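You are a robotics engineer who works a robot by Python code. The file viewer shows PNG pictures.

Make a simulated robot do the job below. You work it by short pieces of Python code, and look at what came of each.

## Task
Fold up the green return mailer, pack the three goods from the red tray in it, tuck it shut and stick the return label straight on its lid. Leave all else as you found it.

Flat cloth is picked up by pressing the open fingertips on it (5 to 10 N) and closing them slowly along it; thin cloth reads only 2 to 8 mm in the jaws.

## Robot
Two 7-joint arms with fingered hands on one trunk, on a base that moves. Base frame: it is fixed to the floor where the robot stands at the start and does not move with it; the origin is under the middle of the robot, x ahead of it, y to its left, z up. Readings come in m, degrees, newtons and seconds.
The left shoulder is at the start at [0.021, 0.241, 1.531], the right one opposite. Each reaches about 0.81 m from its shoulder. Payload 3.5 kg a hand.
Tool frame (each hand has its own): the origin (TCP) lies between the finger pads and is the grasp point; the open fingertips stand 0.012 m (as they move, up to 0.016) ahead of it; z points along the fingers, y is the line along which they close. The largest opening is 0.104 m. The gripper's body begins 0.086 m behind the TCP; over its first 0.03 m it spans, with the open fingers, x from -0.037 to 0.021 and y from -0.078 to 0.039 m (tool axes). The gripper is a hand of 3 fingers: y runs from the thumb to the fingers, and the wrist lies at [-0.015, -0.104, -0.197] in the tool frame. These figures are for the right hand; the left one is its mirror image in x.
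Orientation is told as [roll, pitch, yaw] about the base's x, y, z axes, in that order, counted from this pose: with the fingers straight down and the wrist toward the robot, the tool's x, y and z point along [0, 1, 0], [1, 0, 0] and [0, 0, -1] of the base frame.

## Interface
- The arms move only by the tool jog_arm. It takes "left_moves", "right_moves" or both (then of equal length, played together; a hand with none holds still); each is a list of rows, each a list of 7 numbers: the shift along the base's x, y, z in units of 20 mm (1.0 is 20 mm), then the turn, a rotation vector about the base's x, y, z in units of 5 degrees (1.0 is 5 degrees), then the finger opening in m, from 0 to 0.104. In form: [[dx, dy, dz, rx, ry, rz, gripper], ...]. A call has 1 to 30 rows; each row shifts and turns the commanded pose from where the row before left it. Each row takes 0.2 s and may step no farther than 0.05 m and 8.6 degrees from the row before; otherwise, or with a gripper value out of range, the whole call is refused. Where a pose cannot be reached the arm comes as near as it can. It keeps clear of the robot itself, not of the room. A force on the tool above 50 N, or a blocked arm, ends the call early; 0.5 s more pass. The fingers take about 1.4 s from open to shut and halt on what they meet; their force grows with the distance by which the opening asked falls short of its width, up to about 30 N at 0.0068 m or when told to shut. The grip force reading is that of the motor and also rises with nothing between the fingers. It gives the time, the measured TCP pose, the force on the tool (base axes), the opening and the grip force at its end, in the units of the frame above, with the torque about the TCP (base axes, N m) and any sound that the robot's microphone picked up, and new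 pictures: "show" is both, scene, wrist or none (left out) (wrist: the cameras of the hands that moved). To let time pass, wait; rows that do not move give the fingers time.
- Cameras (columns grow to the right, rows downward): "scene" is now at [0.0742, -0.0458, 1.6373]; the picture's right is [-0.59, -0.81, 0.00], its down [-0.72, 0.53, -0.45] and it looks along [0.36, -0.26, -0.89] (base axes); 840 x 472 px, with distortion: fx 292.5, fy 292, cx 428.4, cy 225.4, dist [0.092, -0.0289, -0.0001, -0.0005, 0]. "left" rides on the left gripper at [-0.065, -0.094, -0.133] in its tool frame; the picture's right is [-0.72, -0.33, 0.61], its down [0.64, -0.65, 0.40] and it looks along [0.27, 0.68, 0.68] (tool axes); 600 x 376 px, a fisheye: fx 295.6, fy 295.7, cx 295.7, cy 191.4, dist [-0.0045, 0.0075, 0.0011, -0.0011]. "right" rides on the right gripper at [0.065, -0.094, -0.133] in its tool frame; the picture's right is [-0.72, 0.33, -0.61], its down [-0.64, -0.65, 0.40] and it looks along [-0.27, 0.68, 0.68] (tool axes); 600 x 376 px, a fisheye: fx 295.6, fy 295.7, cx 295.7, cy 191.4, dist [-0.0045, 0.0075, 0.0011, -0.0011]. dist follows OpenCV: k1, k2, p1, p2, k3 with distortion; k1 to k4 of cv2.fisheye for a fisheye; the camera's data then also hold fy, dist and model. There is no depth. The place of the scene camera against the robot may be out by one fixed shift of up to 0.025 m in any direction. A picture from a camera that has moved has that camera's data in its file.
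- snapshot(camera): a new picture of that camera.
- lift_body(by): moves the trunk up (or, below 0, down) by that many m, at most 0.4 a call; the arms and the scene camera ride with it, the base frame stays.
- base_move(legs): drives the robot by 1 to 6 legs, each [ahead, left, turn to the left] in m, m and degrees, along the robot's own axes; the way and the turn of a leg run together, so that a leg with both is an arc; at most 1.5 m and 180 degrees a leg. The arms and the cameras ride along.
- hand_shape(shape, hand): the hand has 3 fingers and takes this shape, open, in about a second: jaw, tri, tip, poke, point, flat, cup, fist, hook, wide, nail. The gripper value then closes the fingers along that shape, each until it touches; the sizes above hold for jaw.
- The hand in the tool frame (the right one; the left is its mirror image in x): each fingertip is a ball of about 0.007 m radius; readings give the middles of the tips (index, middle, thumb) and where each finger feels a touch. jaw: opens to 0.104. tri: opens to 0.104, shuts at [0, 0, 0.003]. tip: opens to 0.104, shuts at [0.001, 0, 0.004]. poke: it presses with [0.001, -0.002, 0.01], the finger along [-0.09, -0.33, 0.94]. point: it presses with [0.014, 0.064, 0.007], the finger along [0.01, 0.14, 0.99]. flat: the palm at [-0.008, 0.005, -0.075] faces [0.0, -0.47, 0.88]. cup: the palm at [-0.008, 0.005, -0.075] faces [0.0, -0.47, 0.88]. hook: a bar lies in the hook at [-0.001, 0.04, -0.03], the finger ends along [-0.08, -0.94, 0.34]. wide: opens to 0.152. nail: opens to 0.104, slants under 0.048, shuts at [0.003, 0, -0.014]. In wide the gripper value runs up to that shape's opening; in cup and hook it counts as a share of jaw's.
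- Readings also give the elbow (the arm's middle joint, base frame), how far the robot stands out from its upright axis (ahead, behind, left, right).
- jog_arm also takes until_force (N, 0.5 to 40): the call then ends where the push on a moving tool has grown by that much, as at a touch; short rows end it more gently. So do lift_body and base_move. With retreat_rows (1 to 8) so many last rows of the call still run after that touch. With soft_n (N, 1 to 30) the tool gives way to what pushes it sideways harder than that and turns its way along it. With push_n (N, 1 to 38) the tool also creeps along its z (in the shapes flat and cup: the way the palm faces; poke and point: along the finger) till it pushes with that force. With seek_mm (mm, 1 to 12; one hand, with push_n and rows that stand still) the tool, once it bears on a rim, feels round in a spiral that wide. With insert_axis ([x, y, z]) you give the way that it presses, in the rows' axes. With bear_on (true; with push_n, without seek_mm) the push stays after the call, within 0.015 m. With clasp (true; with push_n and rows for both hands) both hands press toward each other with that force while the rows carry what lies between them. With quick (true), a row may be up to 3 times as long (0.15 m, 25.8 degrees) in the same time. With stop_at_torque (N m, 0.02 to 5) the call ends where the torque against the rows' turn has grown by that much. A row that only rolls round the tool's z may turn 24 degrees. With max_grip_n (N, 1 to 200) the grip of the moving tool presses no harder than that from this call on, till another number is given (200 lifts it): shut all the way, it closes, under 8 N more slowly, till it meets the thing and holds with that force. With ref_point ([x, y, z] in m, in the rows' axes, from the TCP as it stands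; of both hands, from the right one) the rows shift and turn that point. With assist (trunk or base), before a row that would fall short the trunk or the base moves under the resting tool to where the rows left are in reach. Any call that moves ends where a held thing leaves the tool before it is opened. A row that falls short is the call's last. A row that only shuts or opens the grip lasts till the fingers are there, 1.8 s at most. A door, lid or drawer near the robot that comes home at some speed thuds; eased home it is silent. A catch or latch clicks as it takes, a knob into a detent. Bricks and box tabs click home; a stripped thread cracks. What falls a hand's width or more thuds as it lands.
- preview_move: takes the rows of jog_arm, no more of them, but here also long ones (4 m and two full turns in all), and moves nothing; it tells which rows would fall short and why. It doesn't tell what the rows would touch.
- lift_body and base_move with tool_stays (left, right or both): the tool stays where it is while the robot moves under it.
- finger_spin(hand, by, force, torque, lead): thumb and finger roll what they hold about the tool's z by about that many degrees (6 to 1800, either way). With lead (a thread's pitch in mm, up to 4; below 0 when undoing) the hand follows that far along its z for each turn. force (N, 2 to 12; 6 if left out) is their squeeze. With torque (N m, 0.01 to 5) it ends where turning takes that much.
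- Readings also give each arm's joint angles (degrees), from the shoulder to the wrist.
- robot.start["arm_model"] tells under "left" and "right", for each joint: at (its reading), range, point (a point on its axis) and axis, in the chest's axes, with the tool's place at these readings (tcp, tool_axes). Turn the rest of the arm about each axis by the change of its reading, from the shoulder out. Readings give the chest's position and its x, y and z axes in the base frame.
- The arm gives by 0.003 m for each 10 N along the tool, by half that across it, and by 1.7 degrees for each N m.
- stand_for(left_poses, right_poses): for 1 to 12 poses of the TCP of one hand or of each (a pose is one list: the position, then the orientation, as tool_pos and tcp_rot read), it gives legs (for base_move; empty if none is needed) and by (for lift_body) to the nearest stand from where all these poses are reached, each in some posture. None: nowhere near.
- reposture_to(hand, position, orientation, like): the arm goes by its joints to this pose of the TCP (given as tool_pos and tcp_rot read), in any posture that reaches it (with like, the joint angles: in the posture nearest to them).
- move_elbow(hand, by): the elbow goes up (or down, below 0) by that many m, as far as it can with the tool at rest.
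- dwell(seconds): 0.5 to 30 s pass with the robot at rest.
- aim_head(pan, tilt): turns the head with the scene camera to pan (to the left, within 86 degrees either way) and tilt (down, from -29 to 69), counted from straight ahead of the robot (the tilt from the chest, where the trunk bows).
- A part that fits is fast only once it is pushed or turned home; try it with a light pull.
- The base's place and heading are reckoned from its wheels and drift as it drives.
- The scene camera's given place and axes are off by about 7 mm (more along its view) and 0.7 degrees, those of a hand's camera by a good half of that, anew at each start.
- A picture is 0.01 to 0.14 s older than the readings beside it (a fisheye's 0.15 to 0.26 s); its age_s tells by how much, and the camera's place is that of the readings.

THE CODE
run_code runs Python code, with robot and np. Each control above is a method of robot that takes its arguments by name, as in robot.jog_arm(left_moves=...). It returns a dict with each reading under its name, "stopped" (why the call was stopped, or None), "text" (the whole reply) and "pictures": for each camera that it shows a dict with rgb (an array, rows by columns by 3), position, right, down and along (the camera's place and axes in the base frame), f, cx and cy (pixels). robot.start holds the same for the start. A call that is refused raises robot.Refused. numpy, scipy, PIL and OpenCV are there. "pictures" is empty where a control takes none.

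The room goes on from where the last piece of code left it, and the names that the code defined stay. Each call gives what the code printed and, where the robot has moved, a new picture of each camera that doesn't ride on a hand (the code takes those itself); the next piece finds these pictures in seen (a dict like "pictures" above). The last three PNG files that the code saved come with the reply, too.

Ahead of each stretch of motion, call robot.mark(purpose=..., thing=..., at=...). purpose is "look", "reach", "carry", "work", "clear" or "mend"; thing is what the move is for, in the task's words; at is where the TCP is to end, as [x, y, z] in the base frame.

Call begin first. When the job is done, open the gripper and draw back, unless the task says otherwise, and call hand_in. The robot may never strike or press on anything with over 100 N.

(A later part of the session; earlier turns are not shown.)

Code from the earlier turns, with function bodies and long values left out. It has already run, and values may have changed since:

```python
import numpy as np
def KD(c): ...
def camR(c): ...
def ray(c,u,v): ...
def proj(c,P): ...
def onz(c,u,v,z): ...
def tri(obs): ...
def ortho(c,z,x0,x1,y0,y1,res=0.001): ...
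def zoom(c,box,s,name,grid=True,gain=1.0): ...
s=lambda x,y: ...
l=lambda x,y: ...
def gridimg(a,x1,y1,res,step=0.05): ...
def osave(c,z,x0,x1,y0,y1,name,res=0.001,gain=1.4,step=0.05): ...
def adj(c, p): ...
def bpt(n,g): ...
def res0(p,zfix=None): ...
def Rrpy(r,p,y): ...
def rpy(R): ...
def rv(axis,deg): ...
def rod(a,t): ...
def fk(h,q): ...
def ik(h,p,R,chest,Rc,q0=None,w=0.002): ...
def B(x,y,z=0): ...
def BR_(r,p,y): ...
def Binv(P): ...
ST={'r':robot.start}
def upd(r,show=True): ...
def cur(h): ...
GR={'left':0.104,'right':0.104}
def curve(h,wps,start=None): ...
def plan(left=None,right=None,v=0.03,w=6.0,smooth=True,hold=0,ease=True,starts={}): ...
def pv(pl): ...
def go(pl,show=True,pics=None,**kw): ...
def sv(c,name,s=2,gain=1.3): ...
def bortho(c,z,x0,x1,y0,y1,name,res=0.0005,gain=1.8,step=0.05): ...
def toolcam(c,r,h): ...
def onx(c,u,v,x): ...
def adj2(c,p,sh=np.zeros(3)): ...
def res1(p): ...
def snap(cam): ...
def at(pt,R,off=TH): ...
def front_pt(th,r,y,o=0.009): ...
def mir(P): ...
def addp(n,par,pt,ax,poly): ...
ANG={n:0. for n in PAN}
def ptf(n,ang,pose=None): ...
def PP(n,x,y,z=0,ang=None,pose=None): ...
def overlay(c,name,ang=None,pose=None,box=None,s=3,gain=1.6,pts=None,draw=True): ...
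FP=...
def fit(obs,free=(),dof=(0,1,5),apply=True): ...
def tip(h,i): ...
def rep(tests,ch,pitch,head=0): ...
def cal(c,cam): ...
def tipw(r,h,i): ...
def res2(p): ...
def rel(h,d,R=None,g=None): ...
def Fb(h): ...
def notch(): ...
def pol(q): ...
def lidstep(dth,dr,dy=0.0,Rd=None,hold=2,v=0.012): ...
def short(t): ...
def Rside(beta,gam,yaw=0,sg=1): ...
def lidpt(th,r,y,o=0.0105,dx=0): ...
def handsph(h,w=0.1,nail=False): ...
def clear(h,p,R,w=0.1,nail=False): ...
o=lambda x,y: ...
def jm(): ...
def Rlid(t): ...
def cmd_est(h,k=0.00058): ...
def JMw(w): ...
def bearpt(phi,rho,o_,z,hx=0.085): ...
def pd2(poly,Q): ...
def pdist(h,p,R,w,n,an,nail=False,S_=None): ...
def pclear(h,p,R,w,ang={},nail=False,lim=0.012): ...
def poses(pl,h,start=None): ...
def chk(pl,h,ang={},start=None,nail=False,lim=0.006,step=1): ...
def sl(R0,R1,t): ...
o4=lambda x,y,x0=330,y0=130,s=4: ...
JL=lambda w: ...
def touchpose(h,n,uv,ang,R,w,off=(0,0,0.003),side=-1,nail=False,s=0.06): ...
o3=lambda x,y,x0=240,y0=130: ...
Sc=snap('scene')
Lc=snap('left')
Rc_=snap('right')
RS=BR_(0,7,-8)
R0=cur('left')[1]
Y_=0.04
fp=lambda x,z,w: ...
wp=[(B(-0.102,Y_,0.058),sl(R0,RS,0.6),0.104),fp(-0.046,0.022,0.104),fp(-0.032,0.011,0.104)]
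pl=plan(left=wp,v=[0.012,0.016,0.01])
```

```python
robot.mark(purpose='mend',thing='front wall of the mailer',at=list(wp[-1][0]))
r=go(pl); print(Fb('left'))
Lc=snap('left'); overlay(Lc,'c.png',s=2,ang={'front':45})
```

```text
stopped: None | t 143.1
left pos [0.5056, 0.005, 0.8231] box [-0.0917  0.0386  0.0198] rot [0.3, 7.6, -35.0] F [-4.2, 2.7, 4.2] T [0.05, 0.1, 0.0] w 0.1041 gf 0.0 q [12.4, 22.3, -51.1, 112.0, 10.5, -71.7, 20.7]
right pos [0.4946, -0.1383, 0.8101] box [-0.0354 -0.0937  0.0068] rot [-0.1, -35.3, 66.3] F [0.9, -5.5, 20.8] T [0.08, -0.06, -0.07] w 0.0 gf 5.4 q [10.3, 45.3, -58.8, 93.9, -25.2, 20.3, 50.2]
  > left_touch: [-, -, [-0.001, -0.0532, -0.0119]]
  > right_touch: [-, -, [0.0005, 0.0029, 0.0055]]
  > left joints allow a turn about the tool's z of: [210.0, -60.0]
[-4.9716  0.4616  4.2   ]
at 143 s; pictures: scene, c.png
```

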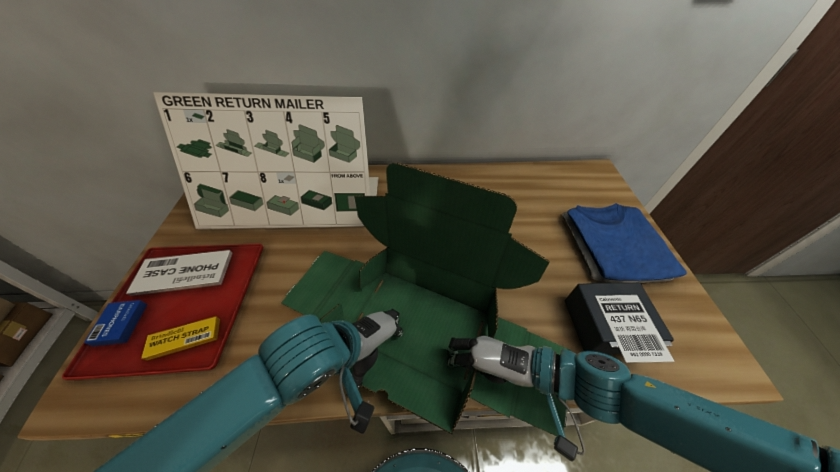

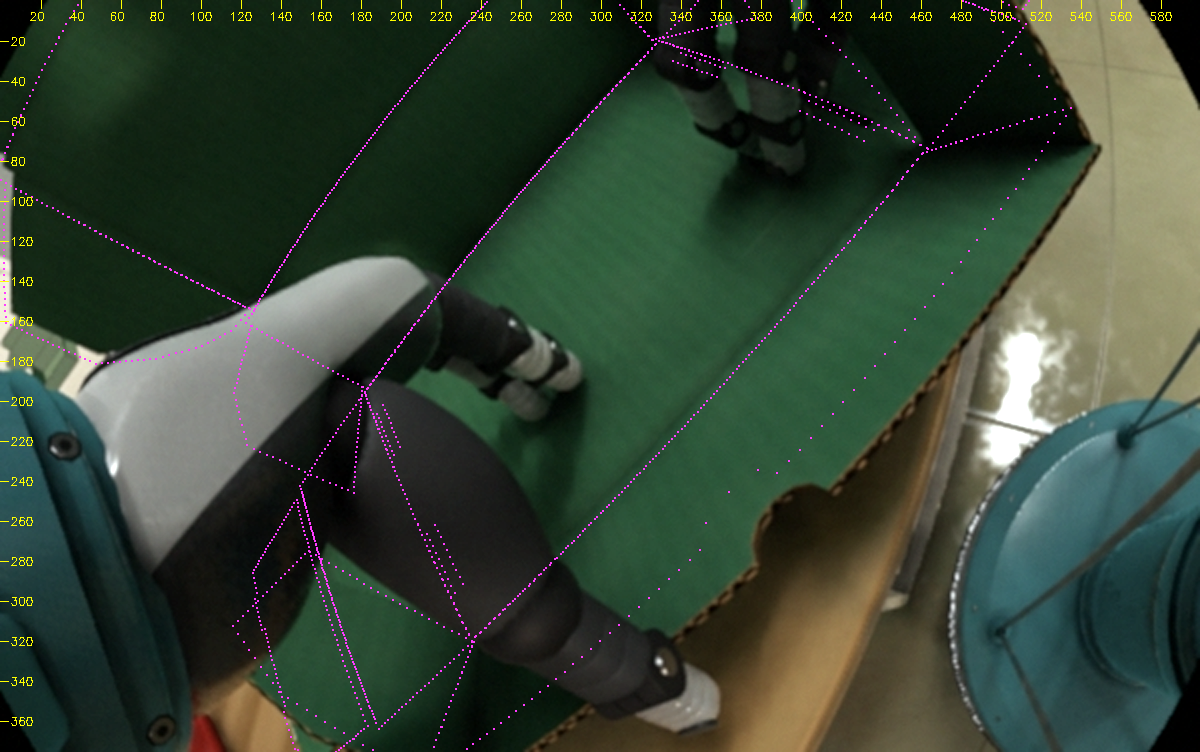

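```python
F0=(Binv(tip('left',0))+Binv(tip('left',1)))/2; print(F0)
def lhold(pit,w,dz=-0.002):
    R=BR_(0,pit,-8); return (at(B(F0[0],F0[1],dz),R,JL(w)),R,w)
def solve_w(pit,fw,pen=0.002):
    for w in np.arange(0.104,0.02,-0.001):
        p,R,_=lhold(pit,w,0.007)
        if pdist('left',p,R,w,'front',{**ANG,'front':fw})[26:41].min()<-pen: break
    return w
for fw,pit in [(35,10),(40,13),(48,18),(56,22),(64,24),(72,20),(80,14),(86,9)]:
    w=solve_w(pit,fw); p,R,_=lhold(pit,w,0.007)
    print(fw,pit,round(w,3),'thumb',np.round(Binv(p+R@[0,-(w/2+0.007),0.002]),3),'edge',np.round(Binv(PP('front',-0.155,0.04,ang={'front':fw})),3),pclear('left',p,R,w,{'front':fw},lim=0.005))
st=cmd_est('left')
pl=plan(left=[lhold(15,0.103,-0.002)],v=0.004,w=2.0,starts={'left':st},hold=2); pv(pl)
robot.mark(purpose='mend',thing='front wall of the mailer',at=list(lhold(15,0.103,0.007)[0]))
r=go(pl); print(Fb('left'),[np.round(Binv(tip('left',i)),4) for i in range(3)])
Lc=snap('left'); overlay(Lc,'c.png',s=2,ang={'front':42})
```

```text
[-0.0339  0.0334  0.0085]
35 10 0.104 thumb [-0.149  0.047  0.029] edge [-0.141  0.04   0.044] {'base': (0.0007, 50), 'front': (-0.0045, 38), 'table': 0.003}
40 13 0.104 thumb [-0.148  0.047  0.035] edge [-0.137  0.04   0.049] {'base': (0.0007, 50), 'front': (-0.0026, 38), 'table': 0.003}
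48 18 0.1 thumb [-0.141  0.046  0.044] edge [-0.13   0.04   0.057] {'base': (0.0007, 50), 'front': (-0.0028, 38), 'table': 0.003}
56 22 0.095 thumb [-0.134  0.045  0.049] edge [-0.121  0.04   0.063] {'base': (0.0006, 50), 'front': (-0.0028, 38), 'table': 0.003}
64 24 0.09 thumb [-0.128  0.044  0.051] edge [-0.112  0.04   0.069] {'base': (0.0006, 50), 'front': (-0.0021, 37), 'table': 0.003}
72 20 0.082 thumb [-0.123  0.043  0.041] edge [-0.102  0.04   0.073] {'base': (0.0007, 50), 'front': (-0.0023, 34), 'table': 0.003}
80 14 0.066 thumb [-0.111  0.041  0.028] edge [-0.092  0.04   0.075] {'base': (0.0007, 50), 'front': (-0.0024, 32), 'table': 0.003}
86 9 0.054 thumb [-0.101  0.04   0.019] edge [-0.084  0.04   0.076] {'base': (0.0007, 50), 'front': (-0.0025, 30), 'table': 0.003}
7 rows: every row is in reach
left fingertips at the last pose, as now bent (base frame): [[0.549, -0.034, 0.805], [0.56, -0.02, 0.804], [0.456, 0.04, 0.841]]
stopped: None | t 144.9
left pos [0.507, 0.0042, 0.8278] box [-0.0901  0.0385  0.0245] rot [0.2, 14.0, -35.6] F [-7.2, 6.5, 16.5] T [-0.07, -0.34, 0.14] w 0.1034 gf 0.0 q [16.7, 19.3, -51.2, 109.2, 14.9, -79.9, 19.3]
right pos [0.4947, -0.1382, 0.8101] box [-0.0354 -0.0935  0.0068] rot [-0.3, -35.5, 66.4] F [2.2, -5.5, 20.1] T [0.06, -0.1, -0.05] w 0.0 gf 4.8 q [10.3, 45.3, -58.8, 93.8, -25.2, 20.3, 50.1]
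  > left_mean force: [-7.25, 5.76, 15.85]
  > left_touch: [-, [0.0076, 0.0613, 0.0112], [0.0, -0.0501, -0.0098]]
  > right_mean force: [1.44, -5.33, 19.83]
  > right_touch: [-, -, [-0.0005, 0.0032, 0.0059]]
  > left joints allow a turn about the tool's z of: [180.0, -60.0]
[-9.0884  1.7725 15.85  ] [array([-0.0355,  0.024 ,  0.0073]), array([-0.0324,  0.0419,  0.0063]), array([-0.1484,  0.0464,  0.0374])]
at 145 s; pictures: scene, c.png
```

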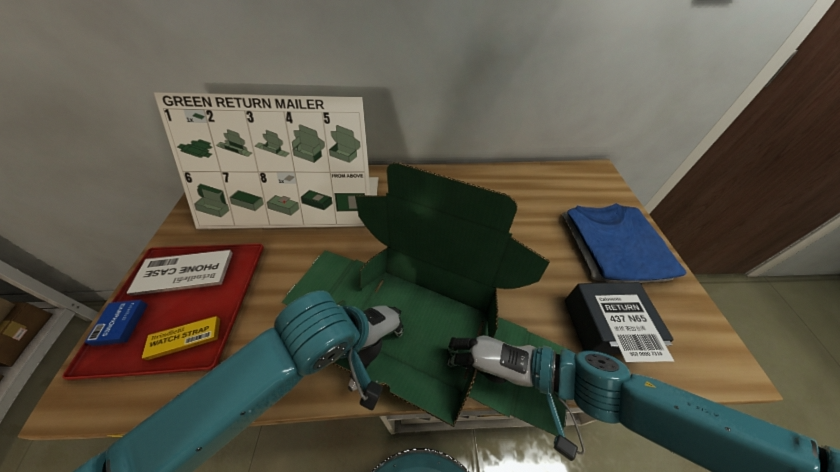

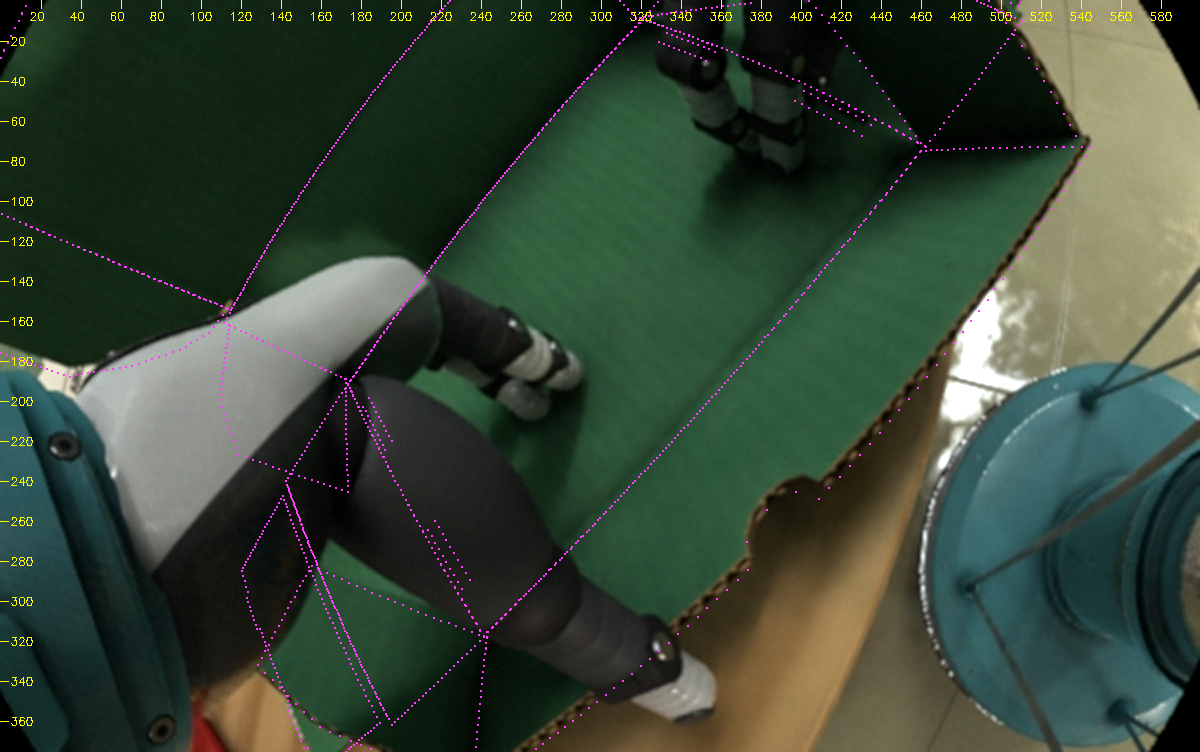

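```python
THJ=lambda w:np.array([0,-(w/2+0.007),0.002])
RH=BR_(0,-40,90); str_=cmd_est('right'); RE_=cur('right')[1]
preh=at(B(-0.054,-0.312,-0.018),RH,THJ(0.06)); print(Binv(preh))
wr=[(B(-0.036,-0.098,0.018),RE_,0.0),(B(-0.04,-0.19,0.03),sl(RE_,RH,0.5),0.0),(B(-0.052,-0.275,0.034),RH,0.035),(at(B(-0.054,-0.318,0.0),RH,THJ(0.06)),RH,0.06),(preh,RH,0.06)]
pr=plan(right=wr,v=[0.012,0.03,0.03,0.02,0.012],starts={'right':str_}); pv(pr); chk(pr,'right',ang={'front':42},start=str_,lim=0.006)
LC=lhold(15,0.103,-0.002)
wl=[lhold(19,0.1,-0.002),lhold(23,0.095,-0.002),lhold(25,0.089,-0.002),lhold(21,0.08,-0.003),lhold(15,0.066,-0.005),lhold(11,0.056,-0.007)]
pl_=plan(left=wl,v=0.005,w=2.2,starts={'left':LC}); pv(pl_)
def merge(pl_,pr,dl=0,dr=0,hold=0):
    a=[[0]*6+[GR['left']]]*dl+pl_['left_moves']; b=[[0]*6+[GR['right']]]*dr+pr['right_moves']; n=max(len(a),len(b))+hold
    return {'left_moves':a+[[0]*6+[a[-1][6]]]*(n-len(a)),'right_moves':b+[[0]*6+[b[-1][6]]]*(n-len(b))}
pl=merge(pl_,pr,dl=4,hold=2); pv(pl)
```

```text
[-0.054  -0.2849  0.0073]
12 rows: every row is in reach
right fingertips at the last pose, as now bent (base frame): [[0.385, -0.293, 0.813], [0.399, -0.303, 0.813], [0.389, -0.303, 0.815]]
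   0 [-0.036 -0.09   0.003] 0.0 {'base': (-0.008, 40), 'feR': (0.0033, 17), 'outR': (0.0015, 35), 'table': -0.008}
   1 [-0.036 -0.094  0.014] 0.0 {'base': (0.0004, 40), 'table': 0.003}
   2 [-0.036 -0.104  0.02 ] 0.0 {'table': 0.009}
   3 [-0.037 -0.13   0.025] 0.0 {'feR': (-0.0077, 47), 'table': 0.013}
12 rows: every row is in reach
left fingertips at the last pose, as now bent (base frame): [[0.568, -0.047, 0.796], [0.578, -0.033, 0.795], [0.478, 0.025, 0.819]]
18 rows: every row is in reach
left fingertips at the last pose, as now bent (base frame): [[0.568, -0.047, 0.796], [0.578, -0.033, 0.795], [0.478, 0.025, 0.819]]
right fingertips at the last pose, as now bent (base frame): [[0.385, -0.293, 0.813], [0.399, -0.303, 0.813], [0.389, -0.303, 0.815]]
at 145 s; pictures: scene
```

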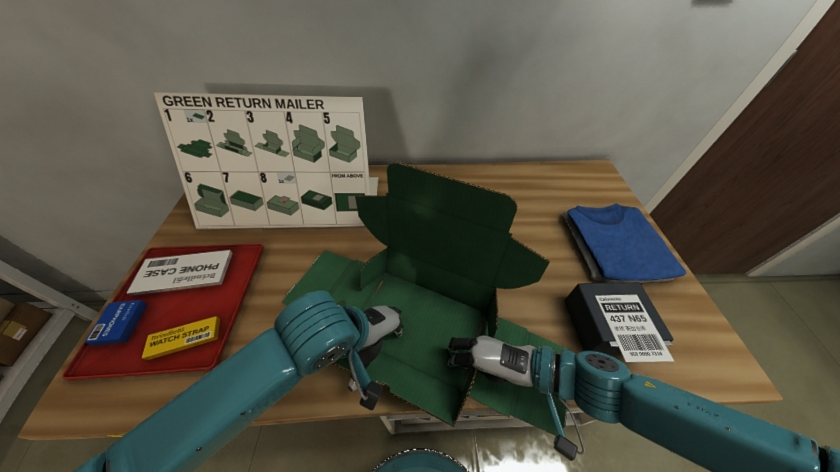

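```python
ANG.update(front=42,feR=84,beR=75)
best=[]
for dx in (-0.026,-0.02,-0.014,-0.008):
  for z1 in (0.014,0.02):
    for sl_ in (0.0,0.3,0.7):
        m={'feR':1,'beR':1}
        for t in np.linspace(0,0.09,19):
            p=B(dx,-0.094-t,z1+sl_*t)
            for n in m: m[n]=min(m[n],pdist('right',p,RE_,0.0,n,ANG).min())
        best.append((round(min(m.values()),4),dx,z1,sl_,{k:round(v,4) for k,v in m.items()}))
for b in sorted(best,key=lambda b:-b[0])[:6]: print(b)
Rc_=snap('right'); overlay(Rc_,'b.png',s=2)
```

```text
(np.float64(0.0094), -0.008, 0.02, 0.7, {'feR': np.float64(0.0112), 'beR': np.float64(0.0094)})
(np.float64(0.0081), -0.008, 0.014, 0.7, {'feR': np.float64(0.0109), 'beR': np.float64(0.0081)})
(np.float64(0.0056), -0.014, 0.014, 0.3, {'feR': np.float64(0.0056), 'beR': np.float64(0.0098)})
(np.float64(0.0054), -0.014, 0.02, 0.7, {'feR': np.float64(0.0054), 'beR': np.float64(0.0151)})
(np.float64(0.0052), -0.008, 0.02, 0.3, {'feR': np.float64(0.0107), 'beR': np.float64(0.0052)})
(np.float64(0.0049), -0.014, 0.014, 0.7, {'feR': np.float64(0.0049), 'beR': np.float64(0.0138)})
at 145 s; pictures: b.png
```

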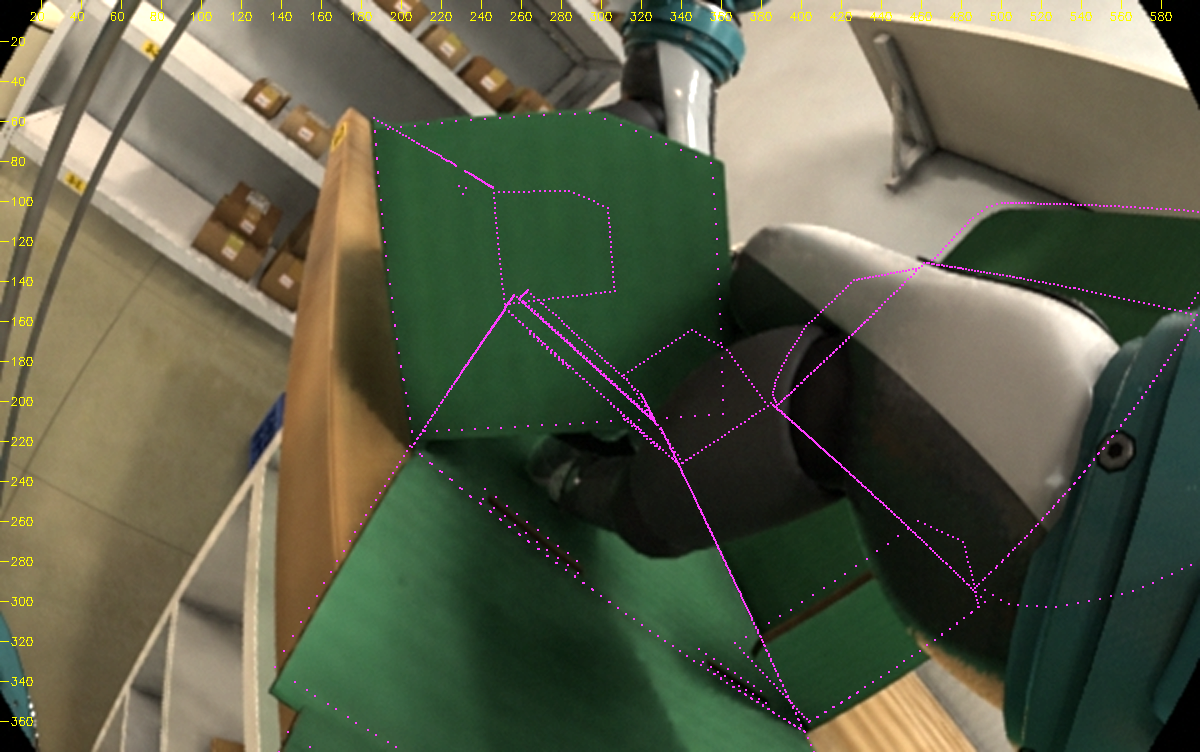

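```python
wr=[(B(-0.034,-0.094,0.016),RE_,0.0),(B(-0.01,-0.096,0.022),RE_,0.0),(B(-0.008,-0.13,0.045),RE_,0.0),(B(-0.012,-0.18,0.06),sl(RE_,RH,0.4),0.01),(B(-0.045,-0.268,0.04),RH,0.045),(preh+[0,0,0.002],RH,0.06)]
pr=plan(right=wr,v=[0.012,0.012,0.02,0.03,0.03,0.02],starts={'right':str_}); chk(pr,'right',start=str_,lim=0.006)
pl=merge(pl_,pr,dl=8,hold=2); pv(pl)
robot.mark(purpose='reach',thing='right side wall of the mailer',at=list(preh))
r=go(pl); print(Fb('left'),[np.round(Binv(tip(h,i)),4) for h in ('left','right') for i in range(3)])
Sc=snap('scene'); Lc=snap('left'); Rc_=snap('right'); ANG.update(front=85)
overlay(Sc,'a.png',box=(240,130,640,470),s=3); overlay(Rc_,'b.png',s=2); overlay(Lc,'c.png',s=2)
```

```text
0 [-0.036 -0.09   0.004] 0.0 {'base': (-0.008, 40), 'feR': (0.0043, 17), 'outR': (0.0023, 35), 'table': -0.007}
   1 [-0.034 -0.093  0.015] 0.0 {'base': (0.001, 40), 'table': 0.003}
   2 [-0.027 -0.094  0.018] 0.0 {'base': (0.0047, 40), 'table': 0.007}
   3 [-0.013 -0.094  0.021] 0.0 {'table': 0.009}
22 rows: every row is in reach
left fingertips at the last pose, as now bent (base frame): [[0.568, -0.047, 0.796], [0.578, -0.033, 0.795], [0.478, 0.025, 0.819]]
right fingertips at the last pose, as now bent (base frame): [[0.385, -0.293, 0.815], [0.399, -0.303, 0.816], [0.389, -0.303, 0.817]]
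stopped: None | t 150.8
left pos [0.5315, -0.0144, 0.8201] box [-0.0597  0.0333  0.0168] rot [-0.4, 8.6, -35.8] F [4.4, -4.0, 18.6] T [-0.67, -0.58, 0.02] w 0.0528 gf 21.2 q [17.0, 17.7, -51.1, 105.2, 13.2, -72.0, 18.5]
right pos [0.3867, -0.3051, 0.8149] box [-0.0543 -0.2914  0.0116] rot [0.2, -39.2, 62.3] F [0.6, 0.2, -0.3] T [-0.01, -0.01, -0.02] w 0.0595 gf 0.1 q [-25.1, 59.5, -31.4, 90.0, -7.7, 48.8, 27.6]
  > left_mean force: [-4.11, 3.28, 24.03]
  > left_touch: [[-0.0094, 0.0422, 0.0112], -, [-0.0009, -0.0308, -0.0401]]
  > right_mean force: [-0.03, 0.05, -0.02]
  > left joints allow a turn about the tool's z of: [140.0, -50.0]
  > right joints allow a turn about the tool's z of: [120.0, -190.0]
[-5.1589  1.0178 24.03  ] [array([-0.0222,  0.0214,  0.008 ]), array([-0.0235,  0.0394,  0.0073]), array([-0.0861,  0.0369,  0.0187]), array([-0.0604, -0.2606,  0.0309]), array([-0.0433, -0.2603,  0.0312]), array([-0.0546, -0.3199, -0.0146])]
at 151 s; pictures: scene, a.png, b.png, c.png
```

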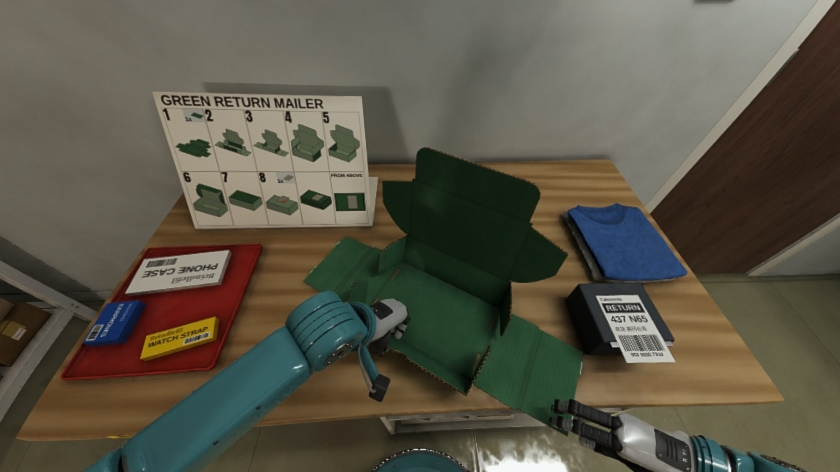

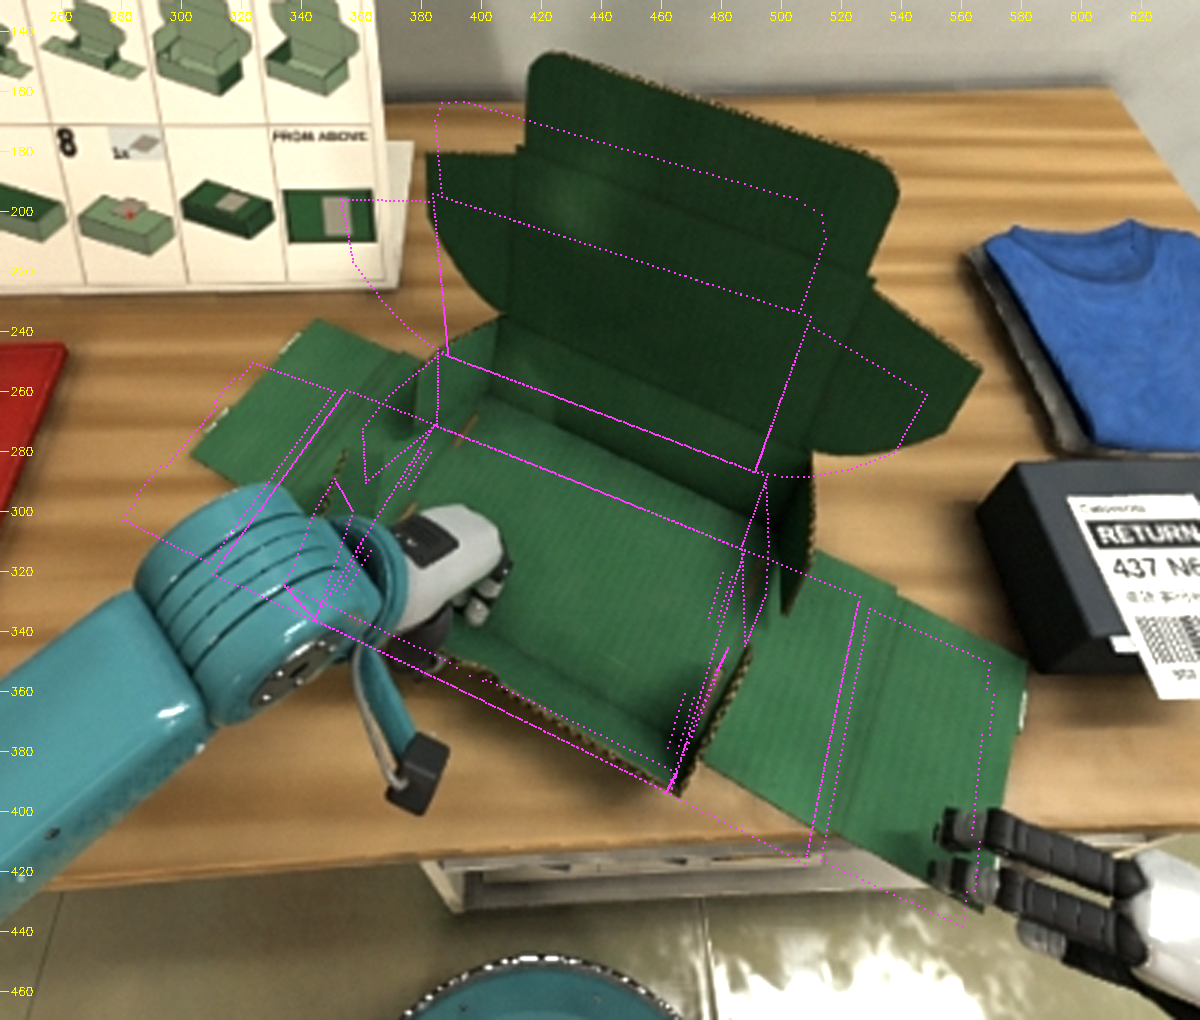

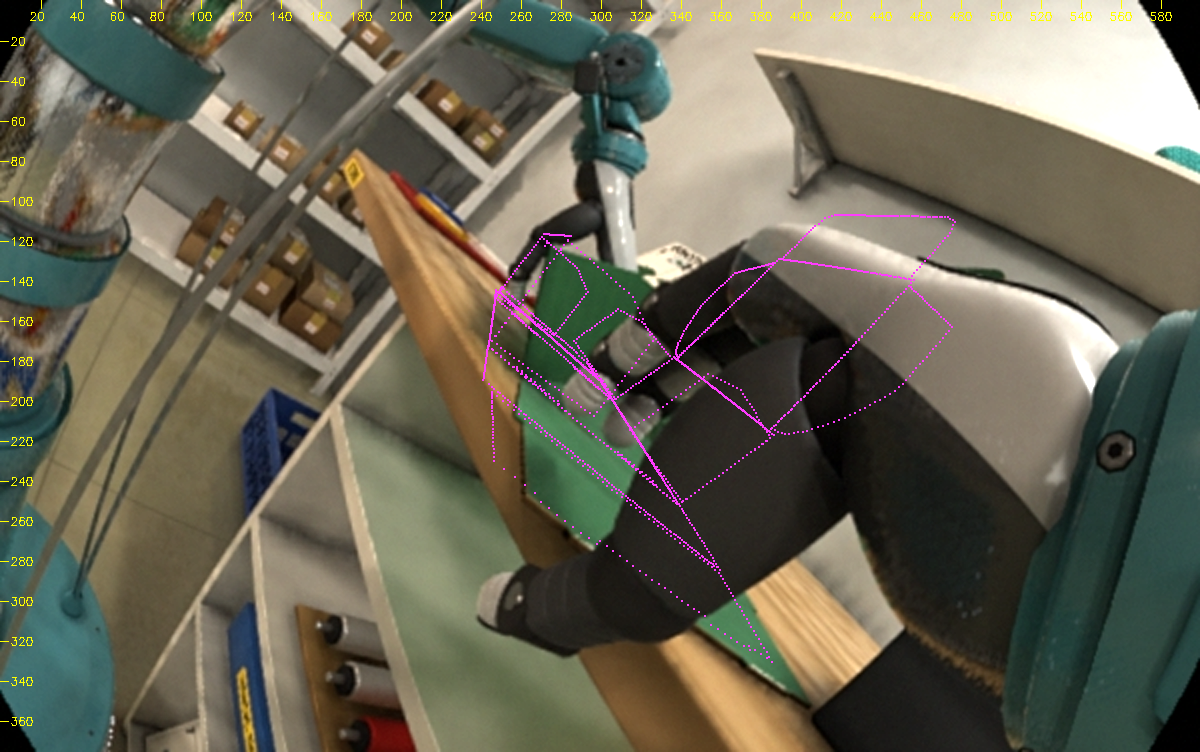

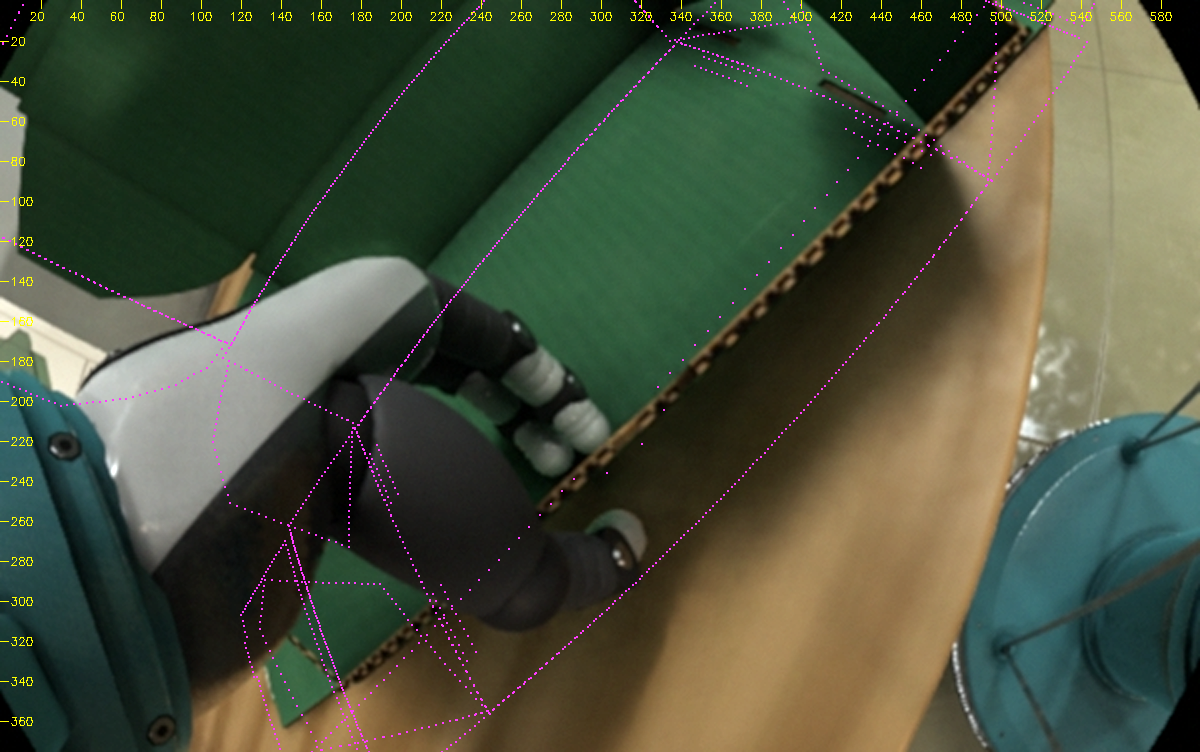

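```python
ANG.update(front=58)
obs=[(Sc,n,*o3(x,y)) for n,x,y in [('ifL',190,455),('ibL',319,319),('ibR',1027,662),('ifR',983,911),('ftR',981,370),('ftL',427,154),('sbL',464,431),('fwR',680,795)]]
obs+=[(Lc,'sfR',425.5,48),(Rc_,'ifR',262,247.5),(Rc_,'ofR',258,204),(Lc,'fwL',170,343),(Lc,'ifL',141,363)]
fit(obs,free=['front','back'])
overlay(Sc,'a.png',box=(240,130,640,470),s=3); overlay(Rc_,'b.png',s=2); overlay(Lc,'c.png',s=2)
print([np.round(Binv(tip(h,i)),4) for h in ('left','right') for i in range(3)])
for nm in ('ifR','ibR','ofR','ibL'): print(nm,PP(*FP[nm]))
print(pclear('left',*cur('left'),0.055))
print(ST['r']['left_fingertips'])
```

```text
pose [ 0.0348 -0.0162  0.      0.      0.     -4.822 ] {'front': np.float64(60.4), 'back': np.float64(74.4)}
res [[1.0, -0.1], [0.3, 0.0], [0.1, -0.3], [0.2, 0.0], [1.1, -0.1], [-0.4, 0.1], [1.6, -0.5], [0.6, -0.1], [-1.3, -2.4], [-0.8, -0.1], [-0.8, 1.5], [-3.3, 3.6], [-0.2, 0.9]]
{'c': array([ 0.5926, -0.1019,  0.8033]), 'yaw': np.float64(-32.252751856989995)}
[array([-0.06  ,  0.0327,  0.008 ]), array([-0.0628,  0.0505,  0.0073]), array([-0.125 ,  0.0427,  0.0187]), array([-0.0744, -0.2515,  0.0309]), array([-0.0573, -0.2498,  0.0312]), array([-0.0636, -0.3101, -0.0146])]
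ifR [ 0.3827 -0.3006  0.8033]
ibR [ 0.5037 -0.3769  0.8033]
ofR [ 0.4196 -0.2281  0.8033]
ibL [0.8025 0.0967 0.8033]
{'base': (0.0016, 60), 'front': (0.0034, 33), 'table': 0.004}
[[-0.0063, 0.0397, 0.0029], [0.0113, 0.036, 0.0041], [-0.0003, -0.0266, 0.0021]]
at 151 s; pictures: a.png, b.png, c.png
```

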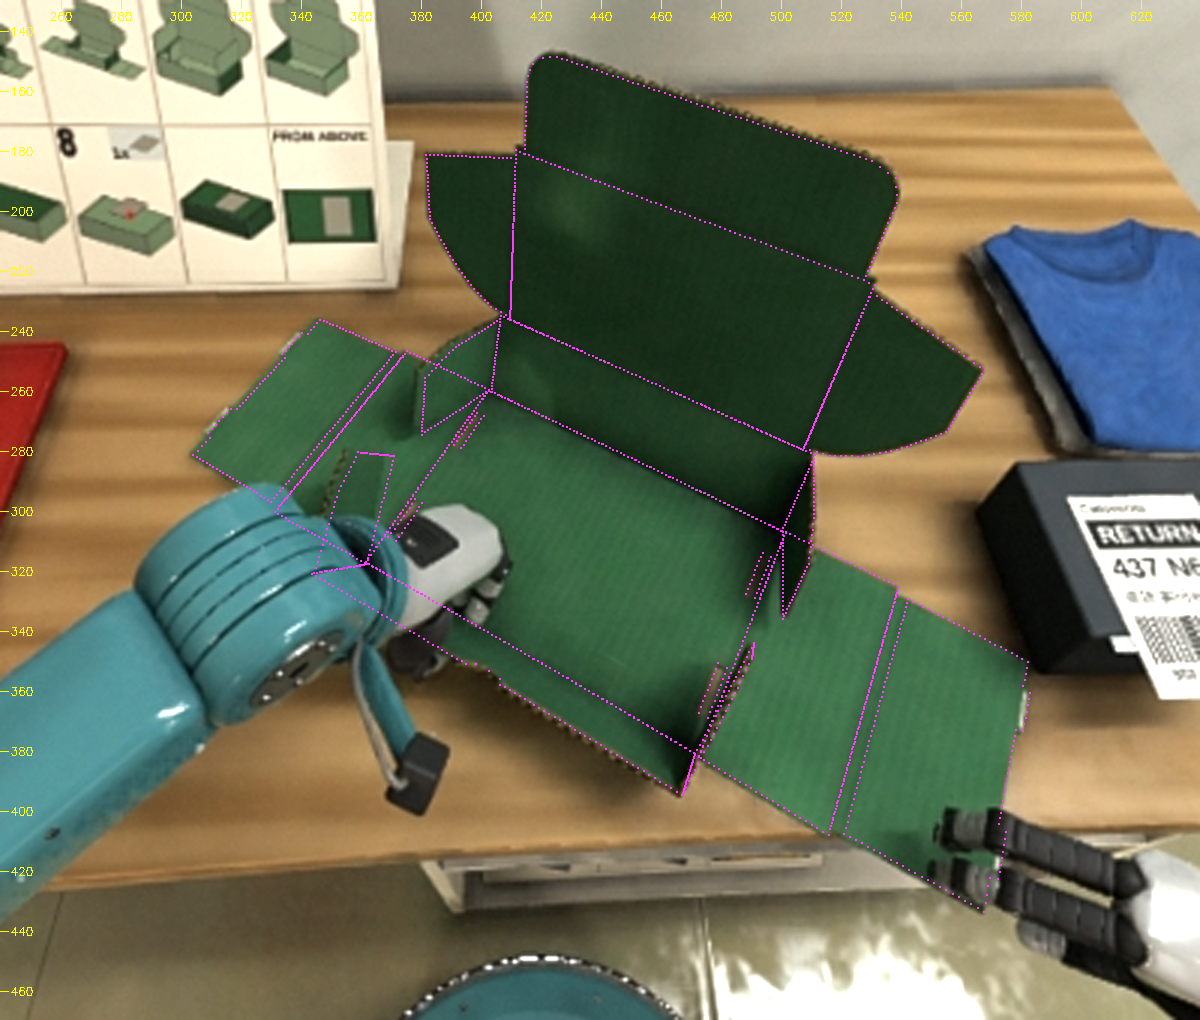

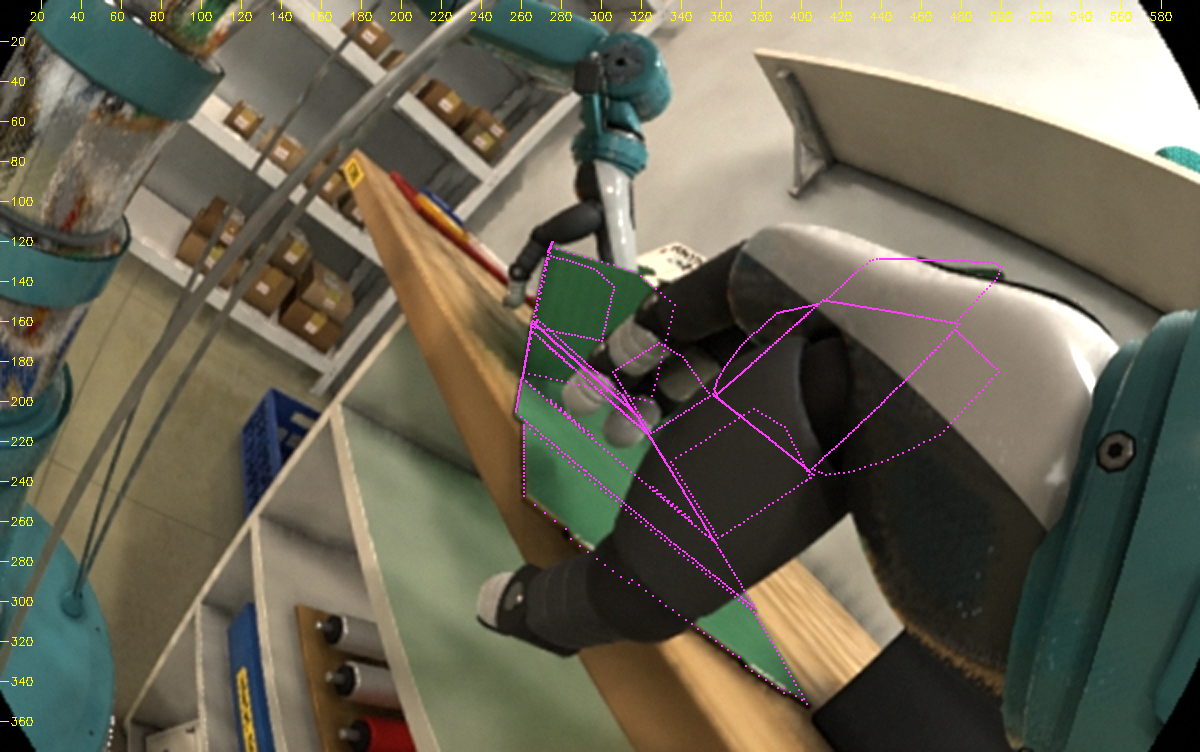

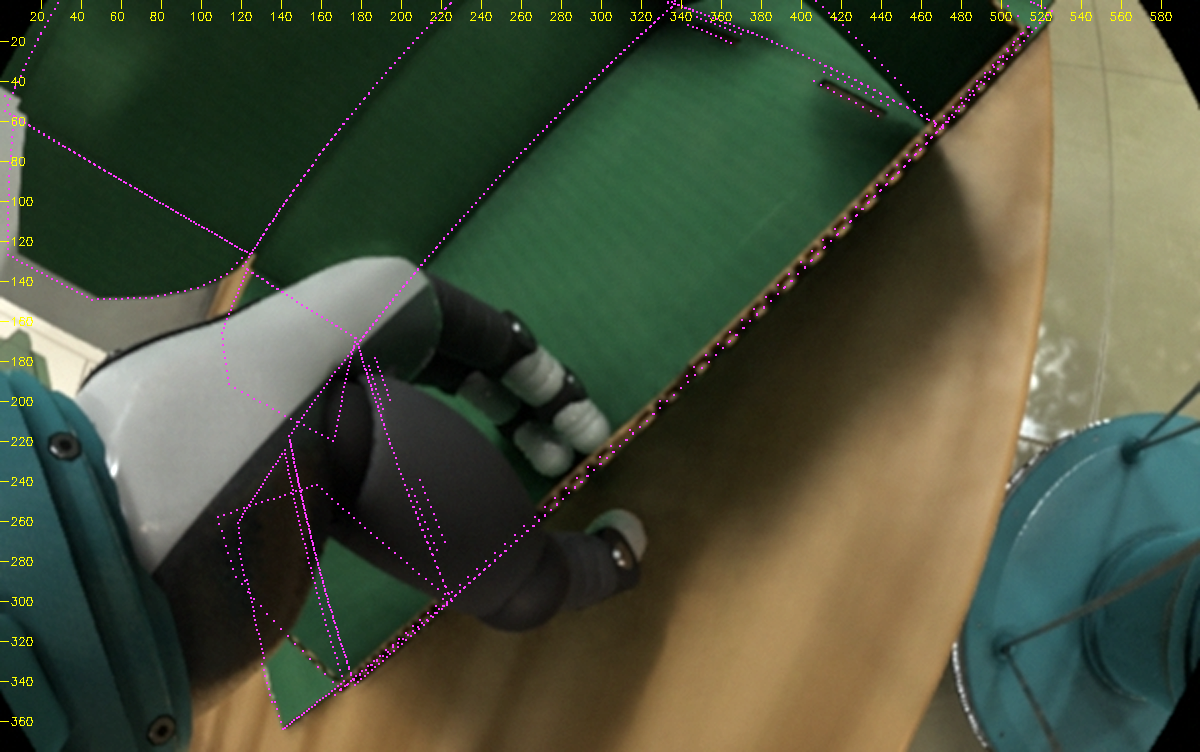

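```python
LC=wl[-1]; PIV=LC[0]+LC[1]@JL(0.056); Yb=B(0,1,0)-B(0,0,0)
def lh(dp,w,dz=0):
    R=rv(Yb,dp)@LC[1]; return (at(PIV+[0,0,dz],R,JL(w)),R,w)
wl2=[lh(5,0.055),lh(9,0.048)]
pl=plan(left=wl2,v=0.004,w=2.0,starts={'left':LC},hold=2); pv(pl)
robot.mark(purpose='mend',thing='front wall of the mailer',at=list(wl2[-1][0]))
r=go(pl); print(Fb('left'),[np.round(Binv(tip('left',i)),4) for i in range(3)],ST['r']['left_fingertips'])
Sc=snap('scene'); Lc=snap('left')
overlay(Sc,'a.png',box=(300,200,600,440),s=4,ang={'front':72}); overlay(Lc,'c.png',s=2,ang={'front':72})
```

```text
8 rows: every row is in reach
left fingertips at the last pose, as now bent (base frame): [[0.544, -0.029, 0.804], [0.555, -0.018, 0.803], [0.523, -0.009, 0.819]]
stopped: None | t 153.2
left pos [0.5332, -0.0144, 0.8213] box [-0.097   0.0423  0.018 ] rot [-0.7, 18.6, -35.8] F [-3.2, 0.3, 17.5] T [-0.17, -0.31, 0.01] w 0.048 gf 5.5 q [22.7, 12.8, -51.0, 98.5, 18.3, -82.4, 17.0]
right pos [0.3864, -0.3051, 0.815] box [-0.066  -0.2819  0.0117] rot [0.2, -39.2, 62.3] F [0.5, -0.9, -0.1] T [0.03, -0.02, 0.0] w 0.0595 gf 0.1 q [-25.2, 59.6, -31.3, 90.0, -7.6, 48.9, 27.6]
  > left_mean force: [-6.73, 3.82, 22.11]
  > left_touch: [[-0.004, 0.0229, 0.009], [0.0114, 0.0273, 0.0094], [-0.0013, -0.0359, -0.0384]]
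  > right_mean force: [-0.04, 0.48, -0.46]
  > left joints allow a turn about the tool's z of: [100.0, -60.0]
[-7.7301 -0.3609 22.11  ] [array([-0.0762,  0.0348,  0.0078]), array([-0.0715,  0.0517,  0.0078]), array([-0.1326,  0.0449,  0.0268])] [[-0.0062, 0.0233, 0.003], [0.011, 0.0268, 0.0016], [0.0004, -0.0367, 0.0031]]
at 154 s; pictures: scene, a.png, c.png
```

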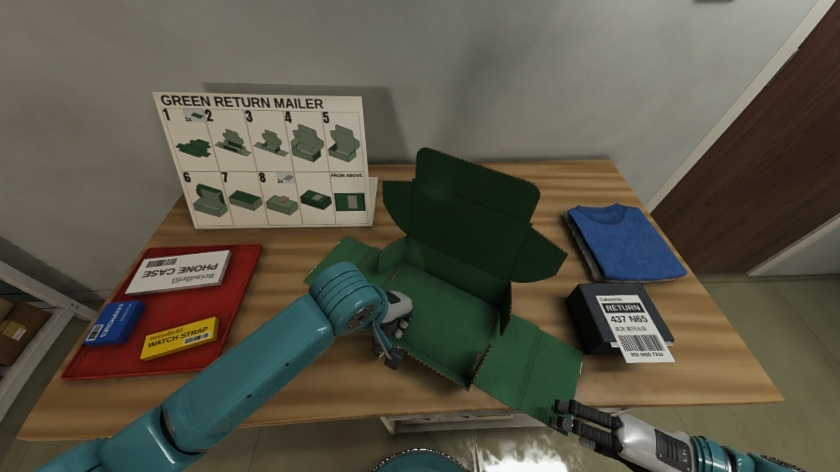

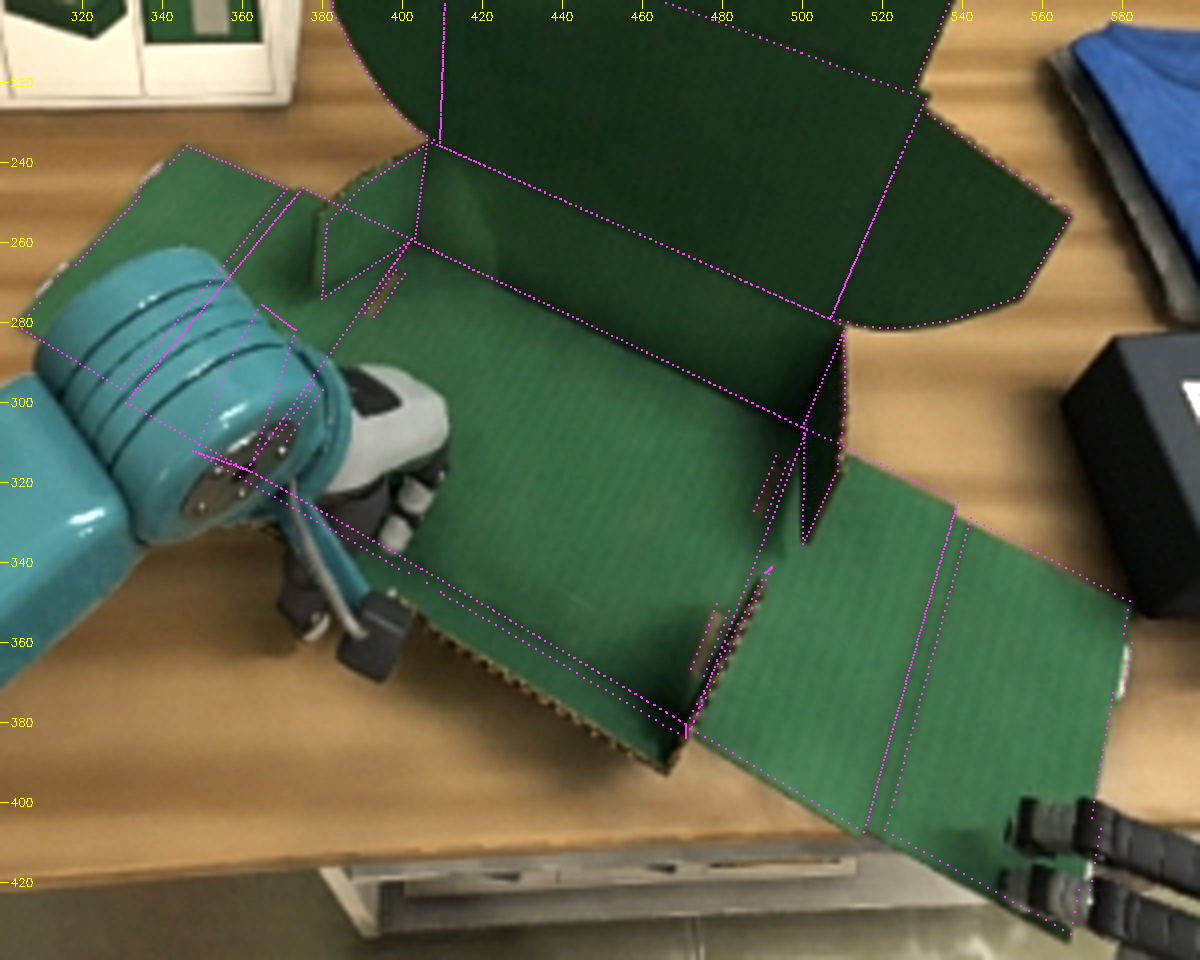

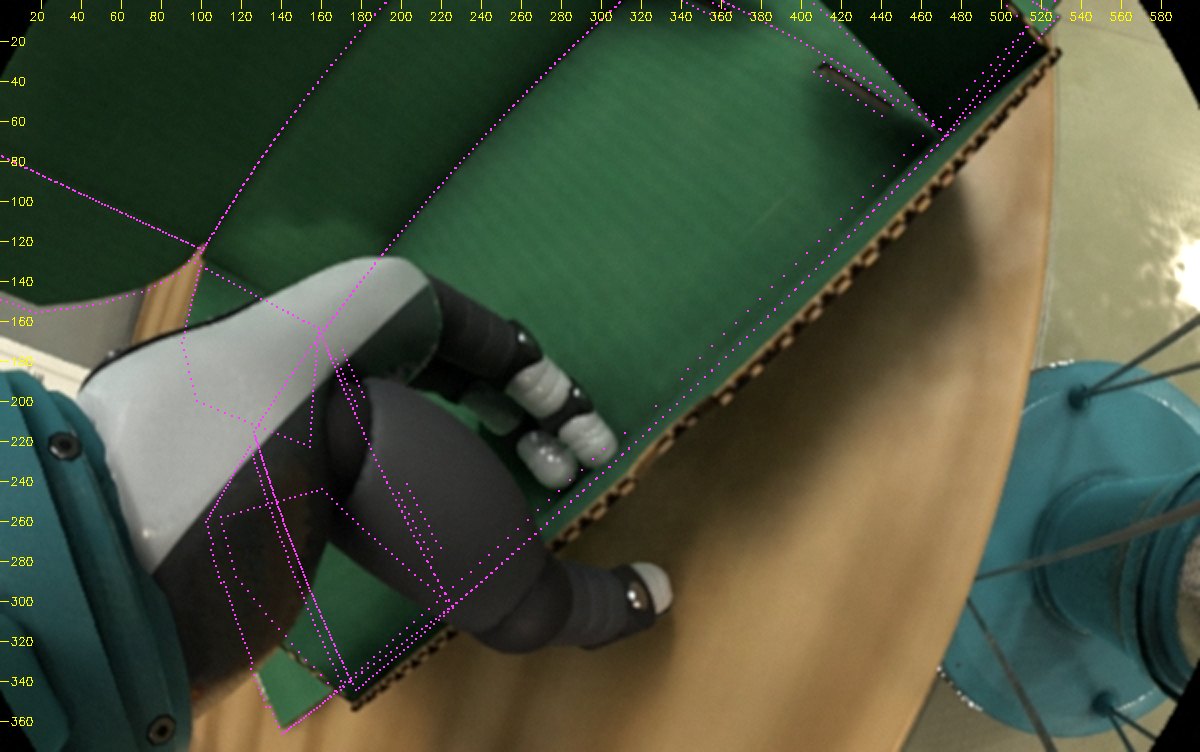

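```python
LC=wl2[-1]; RP=rv([0,0,1],1.5)@cur('left')[1]
wl3=[(B(-0.096,0.042,0.022),RP,0.044),(B(-0.093,0.042,0.033),RP,0.022),(B(-0.089,0.042,0.038),RP,0.0)]
pl=plan(left=wl3,v=[0.008,0.005,0.003],starts={'left':LC},hold=3); pv(pl)
robot.mark(purpose='mend',thing='front wall of the mailer',at=list(wl3[-1][0]))
r=go(pl); print(Fb('left'),[np.round(Binv(tip('left',i)),4) for i in range(3)],ST['r']['left_fingertips'])
Sc=snap('scene'); Lc=snap('left'); Rc_=snap('right')
overlay(Sc,'a.png',box=(240,130,640,470),s=3,ang={'front':88}); overlay(Lc,'c.png',s=2,ang={'front':88}); overlay(Rc_,'b.png',s=2,ang={'front':88})
```

```text
11 rows: every row is in reach
left fingertips at the last pose, as now bent (base frame): [[0.551, -0.034, 0.835], [0.564, -0.022, 0.835], [0.516, -0.003, 0.851]]
stopped: None | t 156.9
left pos [0.5398, -0.0177, 0.8439] box [-0.0896  0.043   0.0406] rot [-0.6, 18.6, -34.5] F [-0.1, 0.0, -0.2] T [-0.05, -0.07, 0.0] w 0.0073 gf 29.9 q [24.3, 11.8, -50.0, 100.9, 18.6, -86.8, 18.3]
right pos [0.3868, -0.3051, 0.815] box [-0.0656 -0.2817  0.0117] rot [0.2, -39.2, 62.3] F [-0.4, 0.4, 0.6] T [-0.02, 0.01, -0.02] w 0.0595 gf 0.0 q [-25.2, 59.6, -31.3, 90.1, -7.6, 48.8, 27.6]
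  > left_mean force: [0.41, -0.15, 0.66]
  > left_touch: [[-0.0053, 0.0026, 0.0044], [0.0109, 0.003, 0.0059], [-0.0013, -0.0022, -0.0009]]
  > right_mean force: [0.43, -0.11, -0.16]
  > left joints allow a turn about the tool's z of: [110.0, -60.0]
[0.4268 0.0919 0.66  ] [array([-0.0843,  0.0375,  0.0357]), array([-0.0831,  0.0533,  0.0363]), array([-0.0956,  0.0423,  0.041 ])] [[-0.0053, 0.0068, 0.0029], [0.0105, 0.0072, 0.002], [-0.001, -0.0058, 0.0015]]
at 157 s; pictures: scene, a.png, c.png, b.png
```

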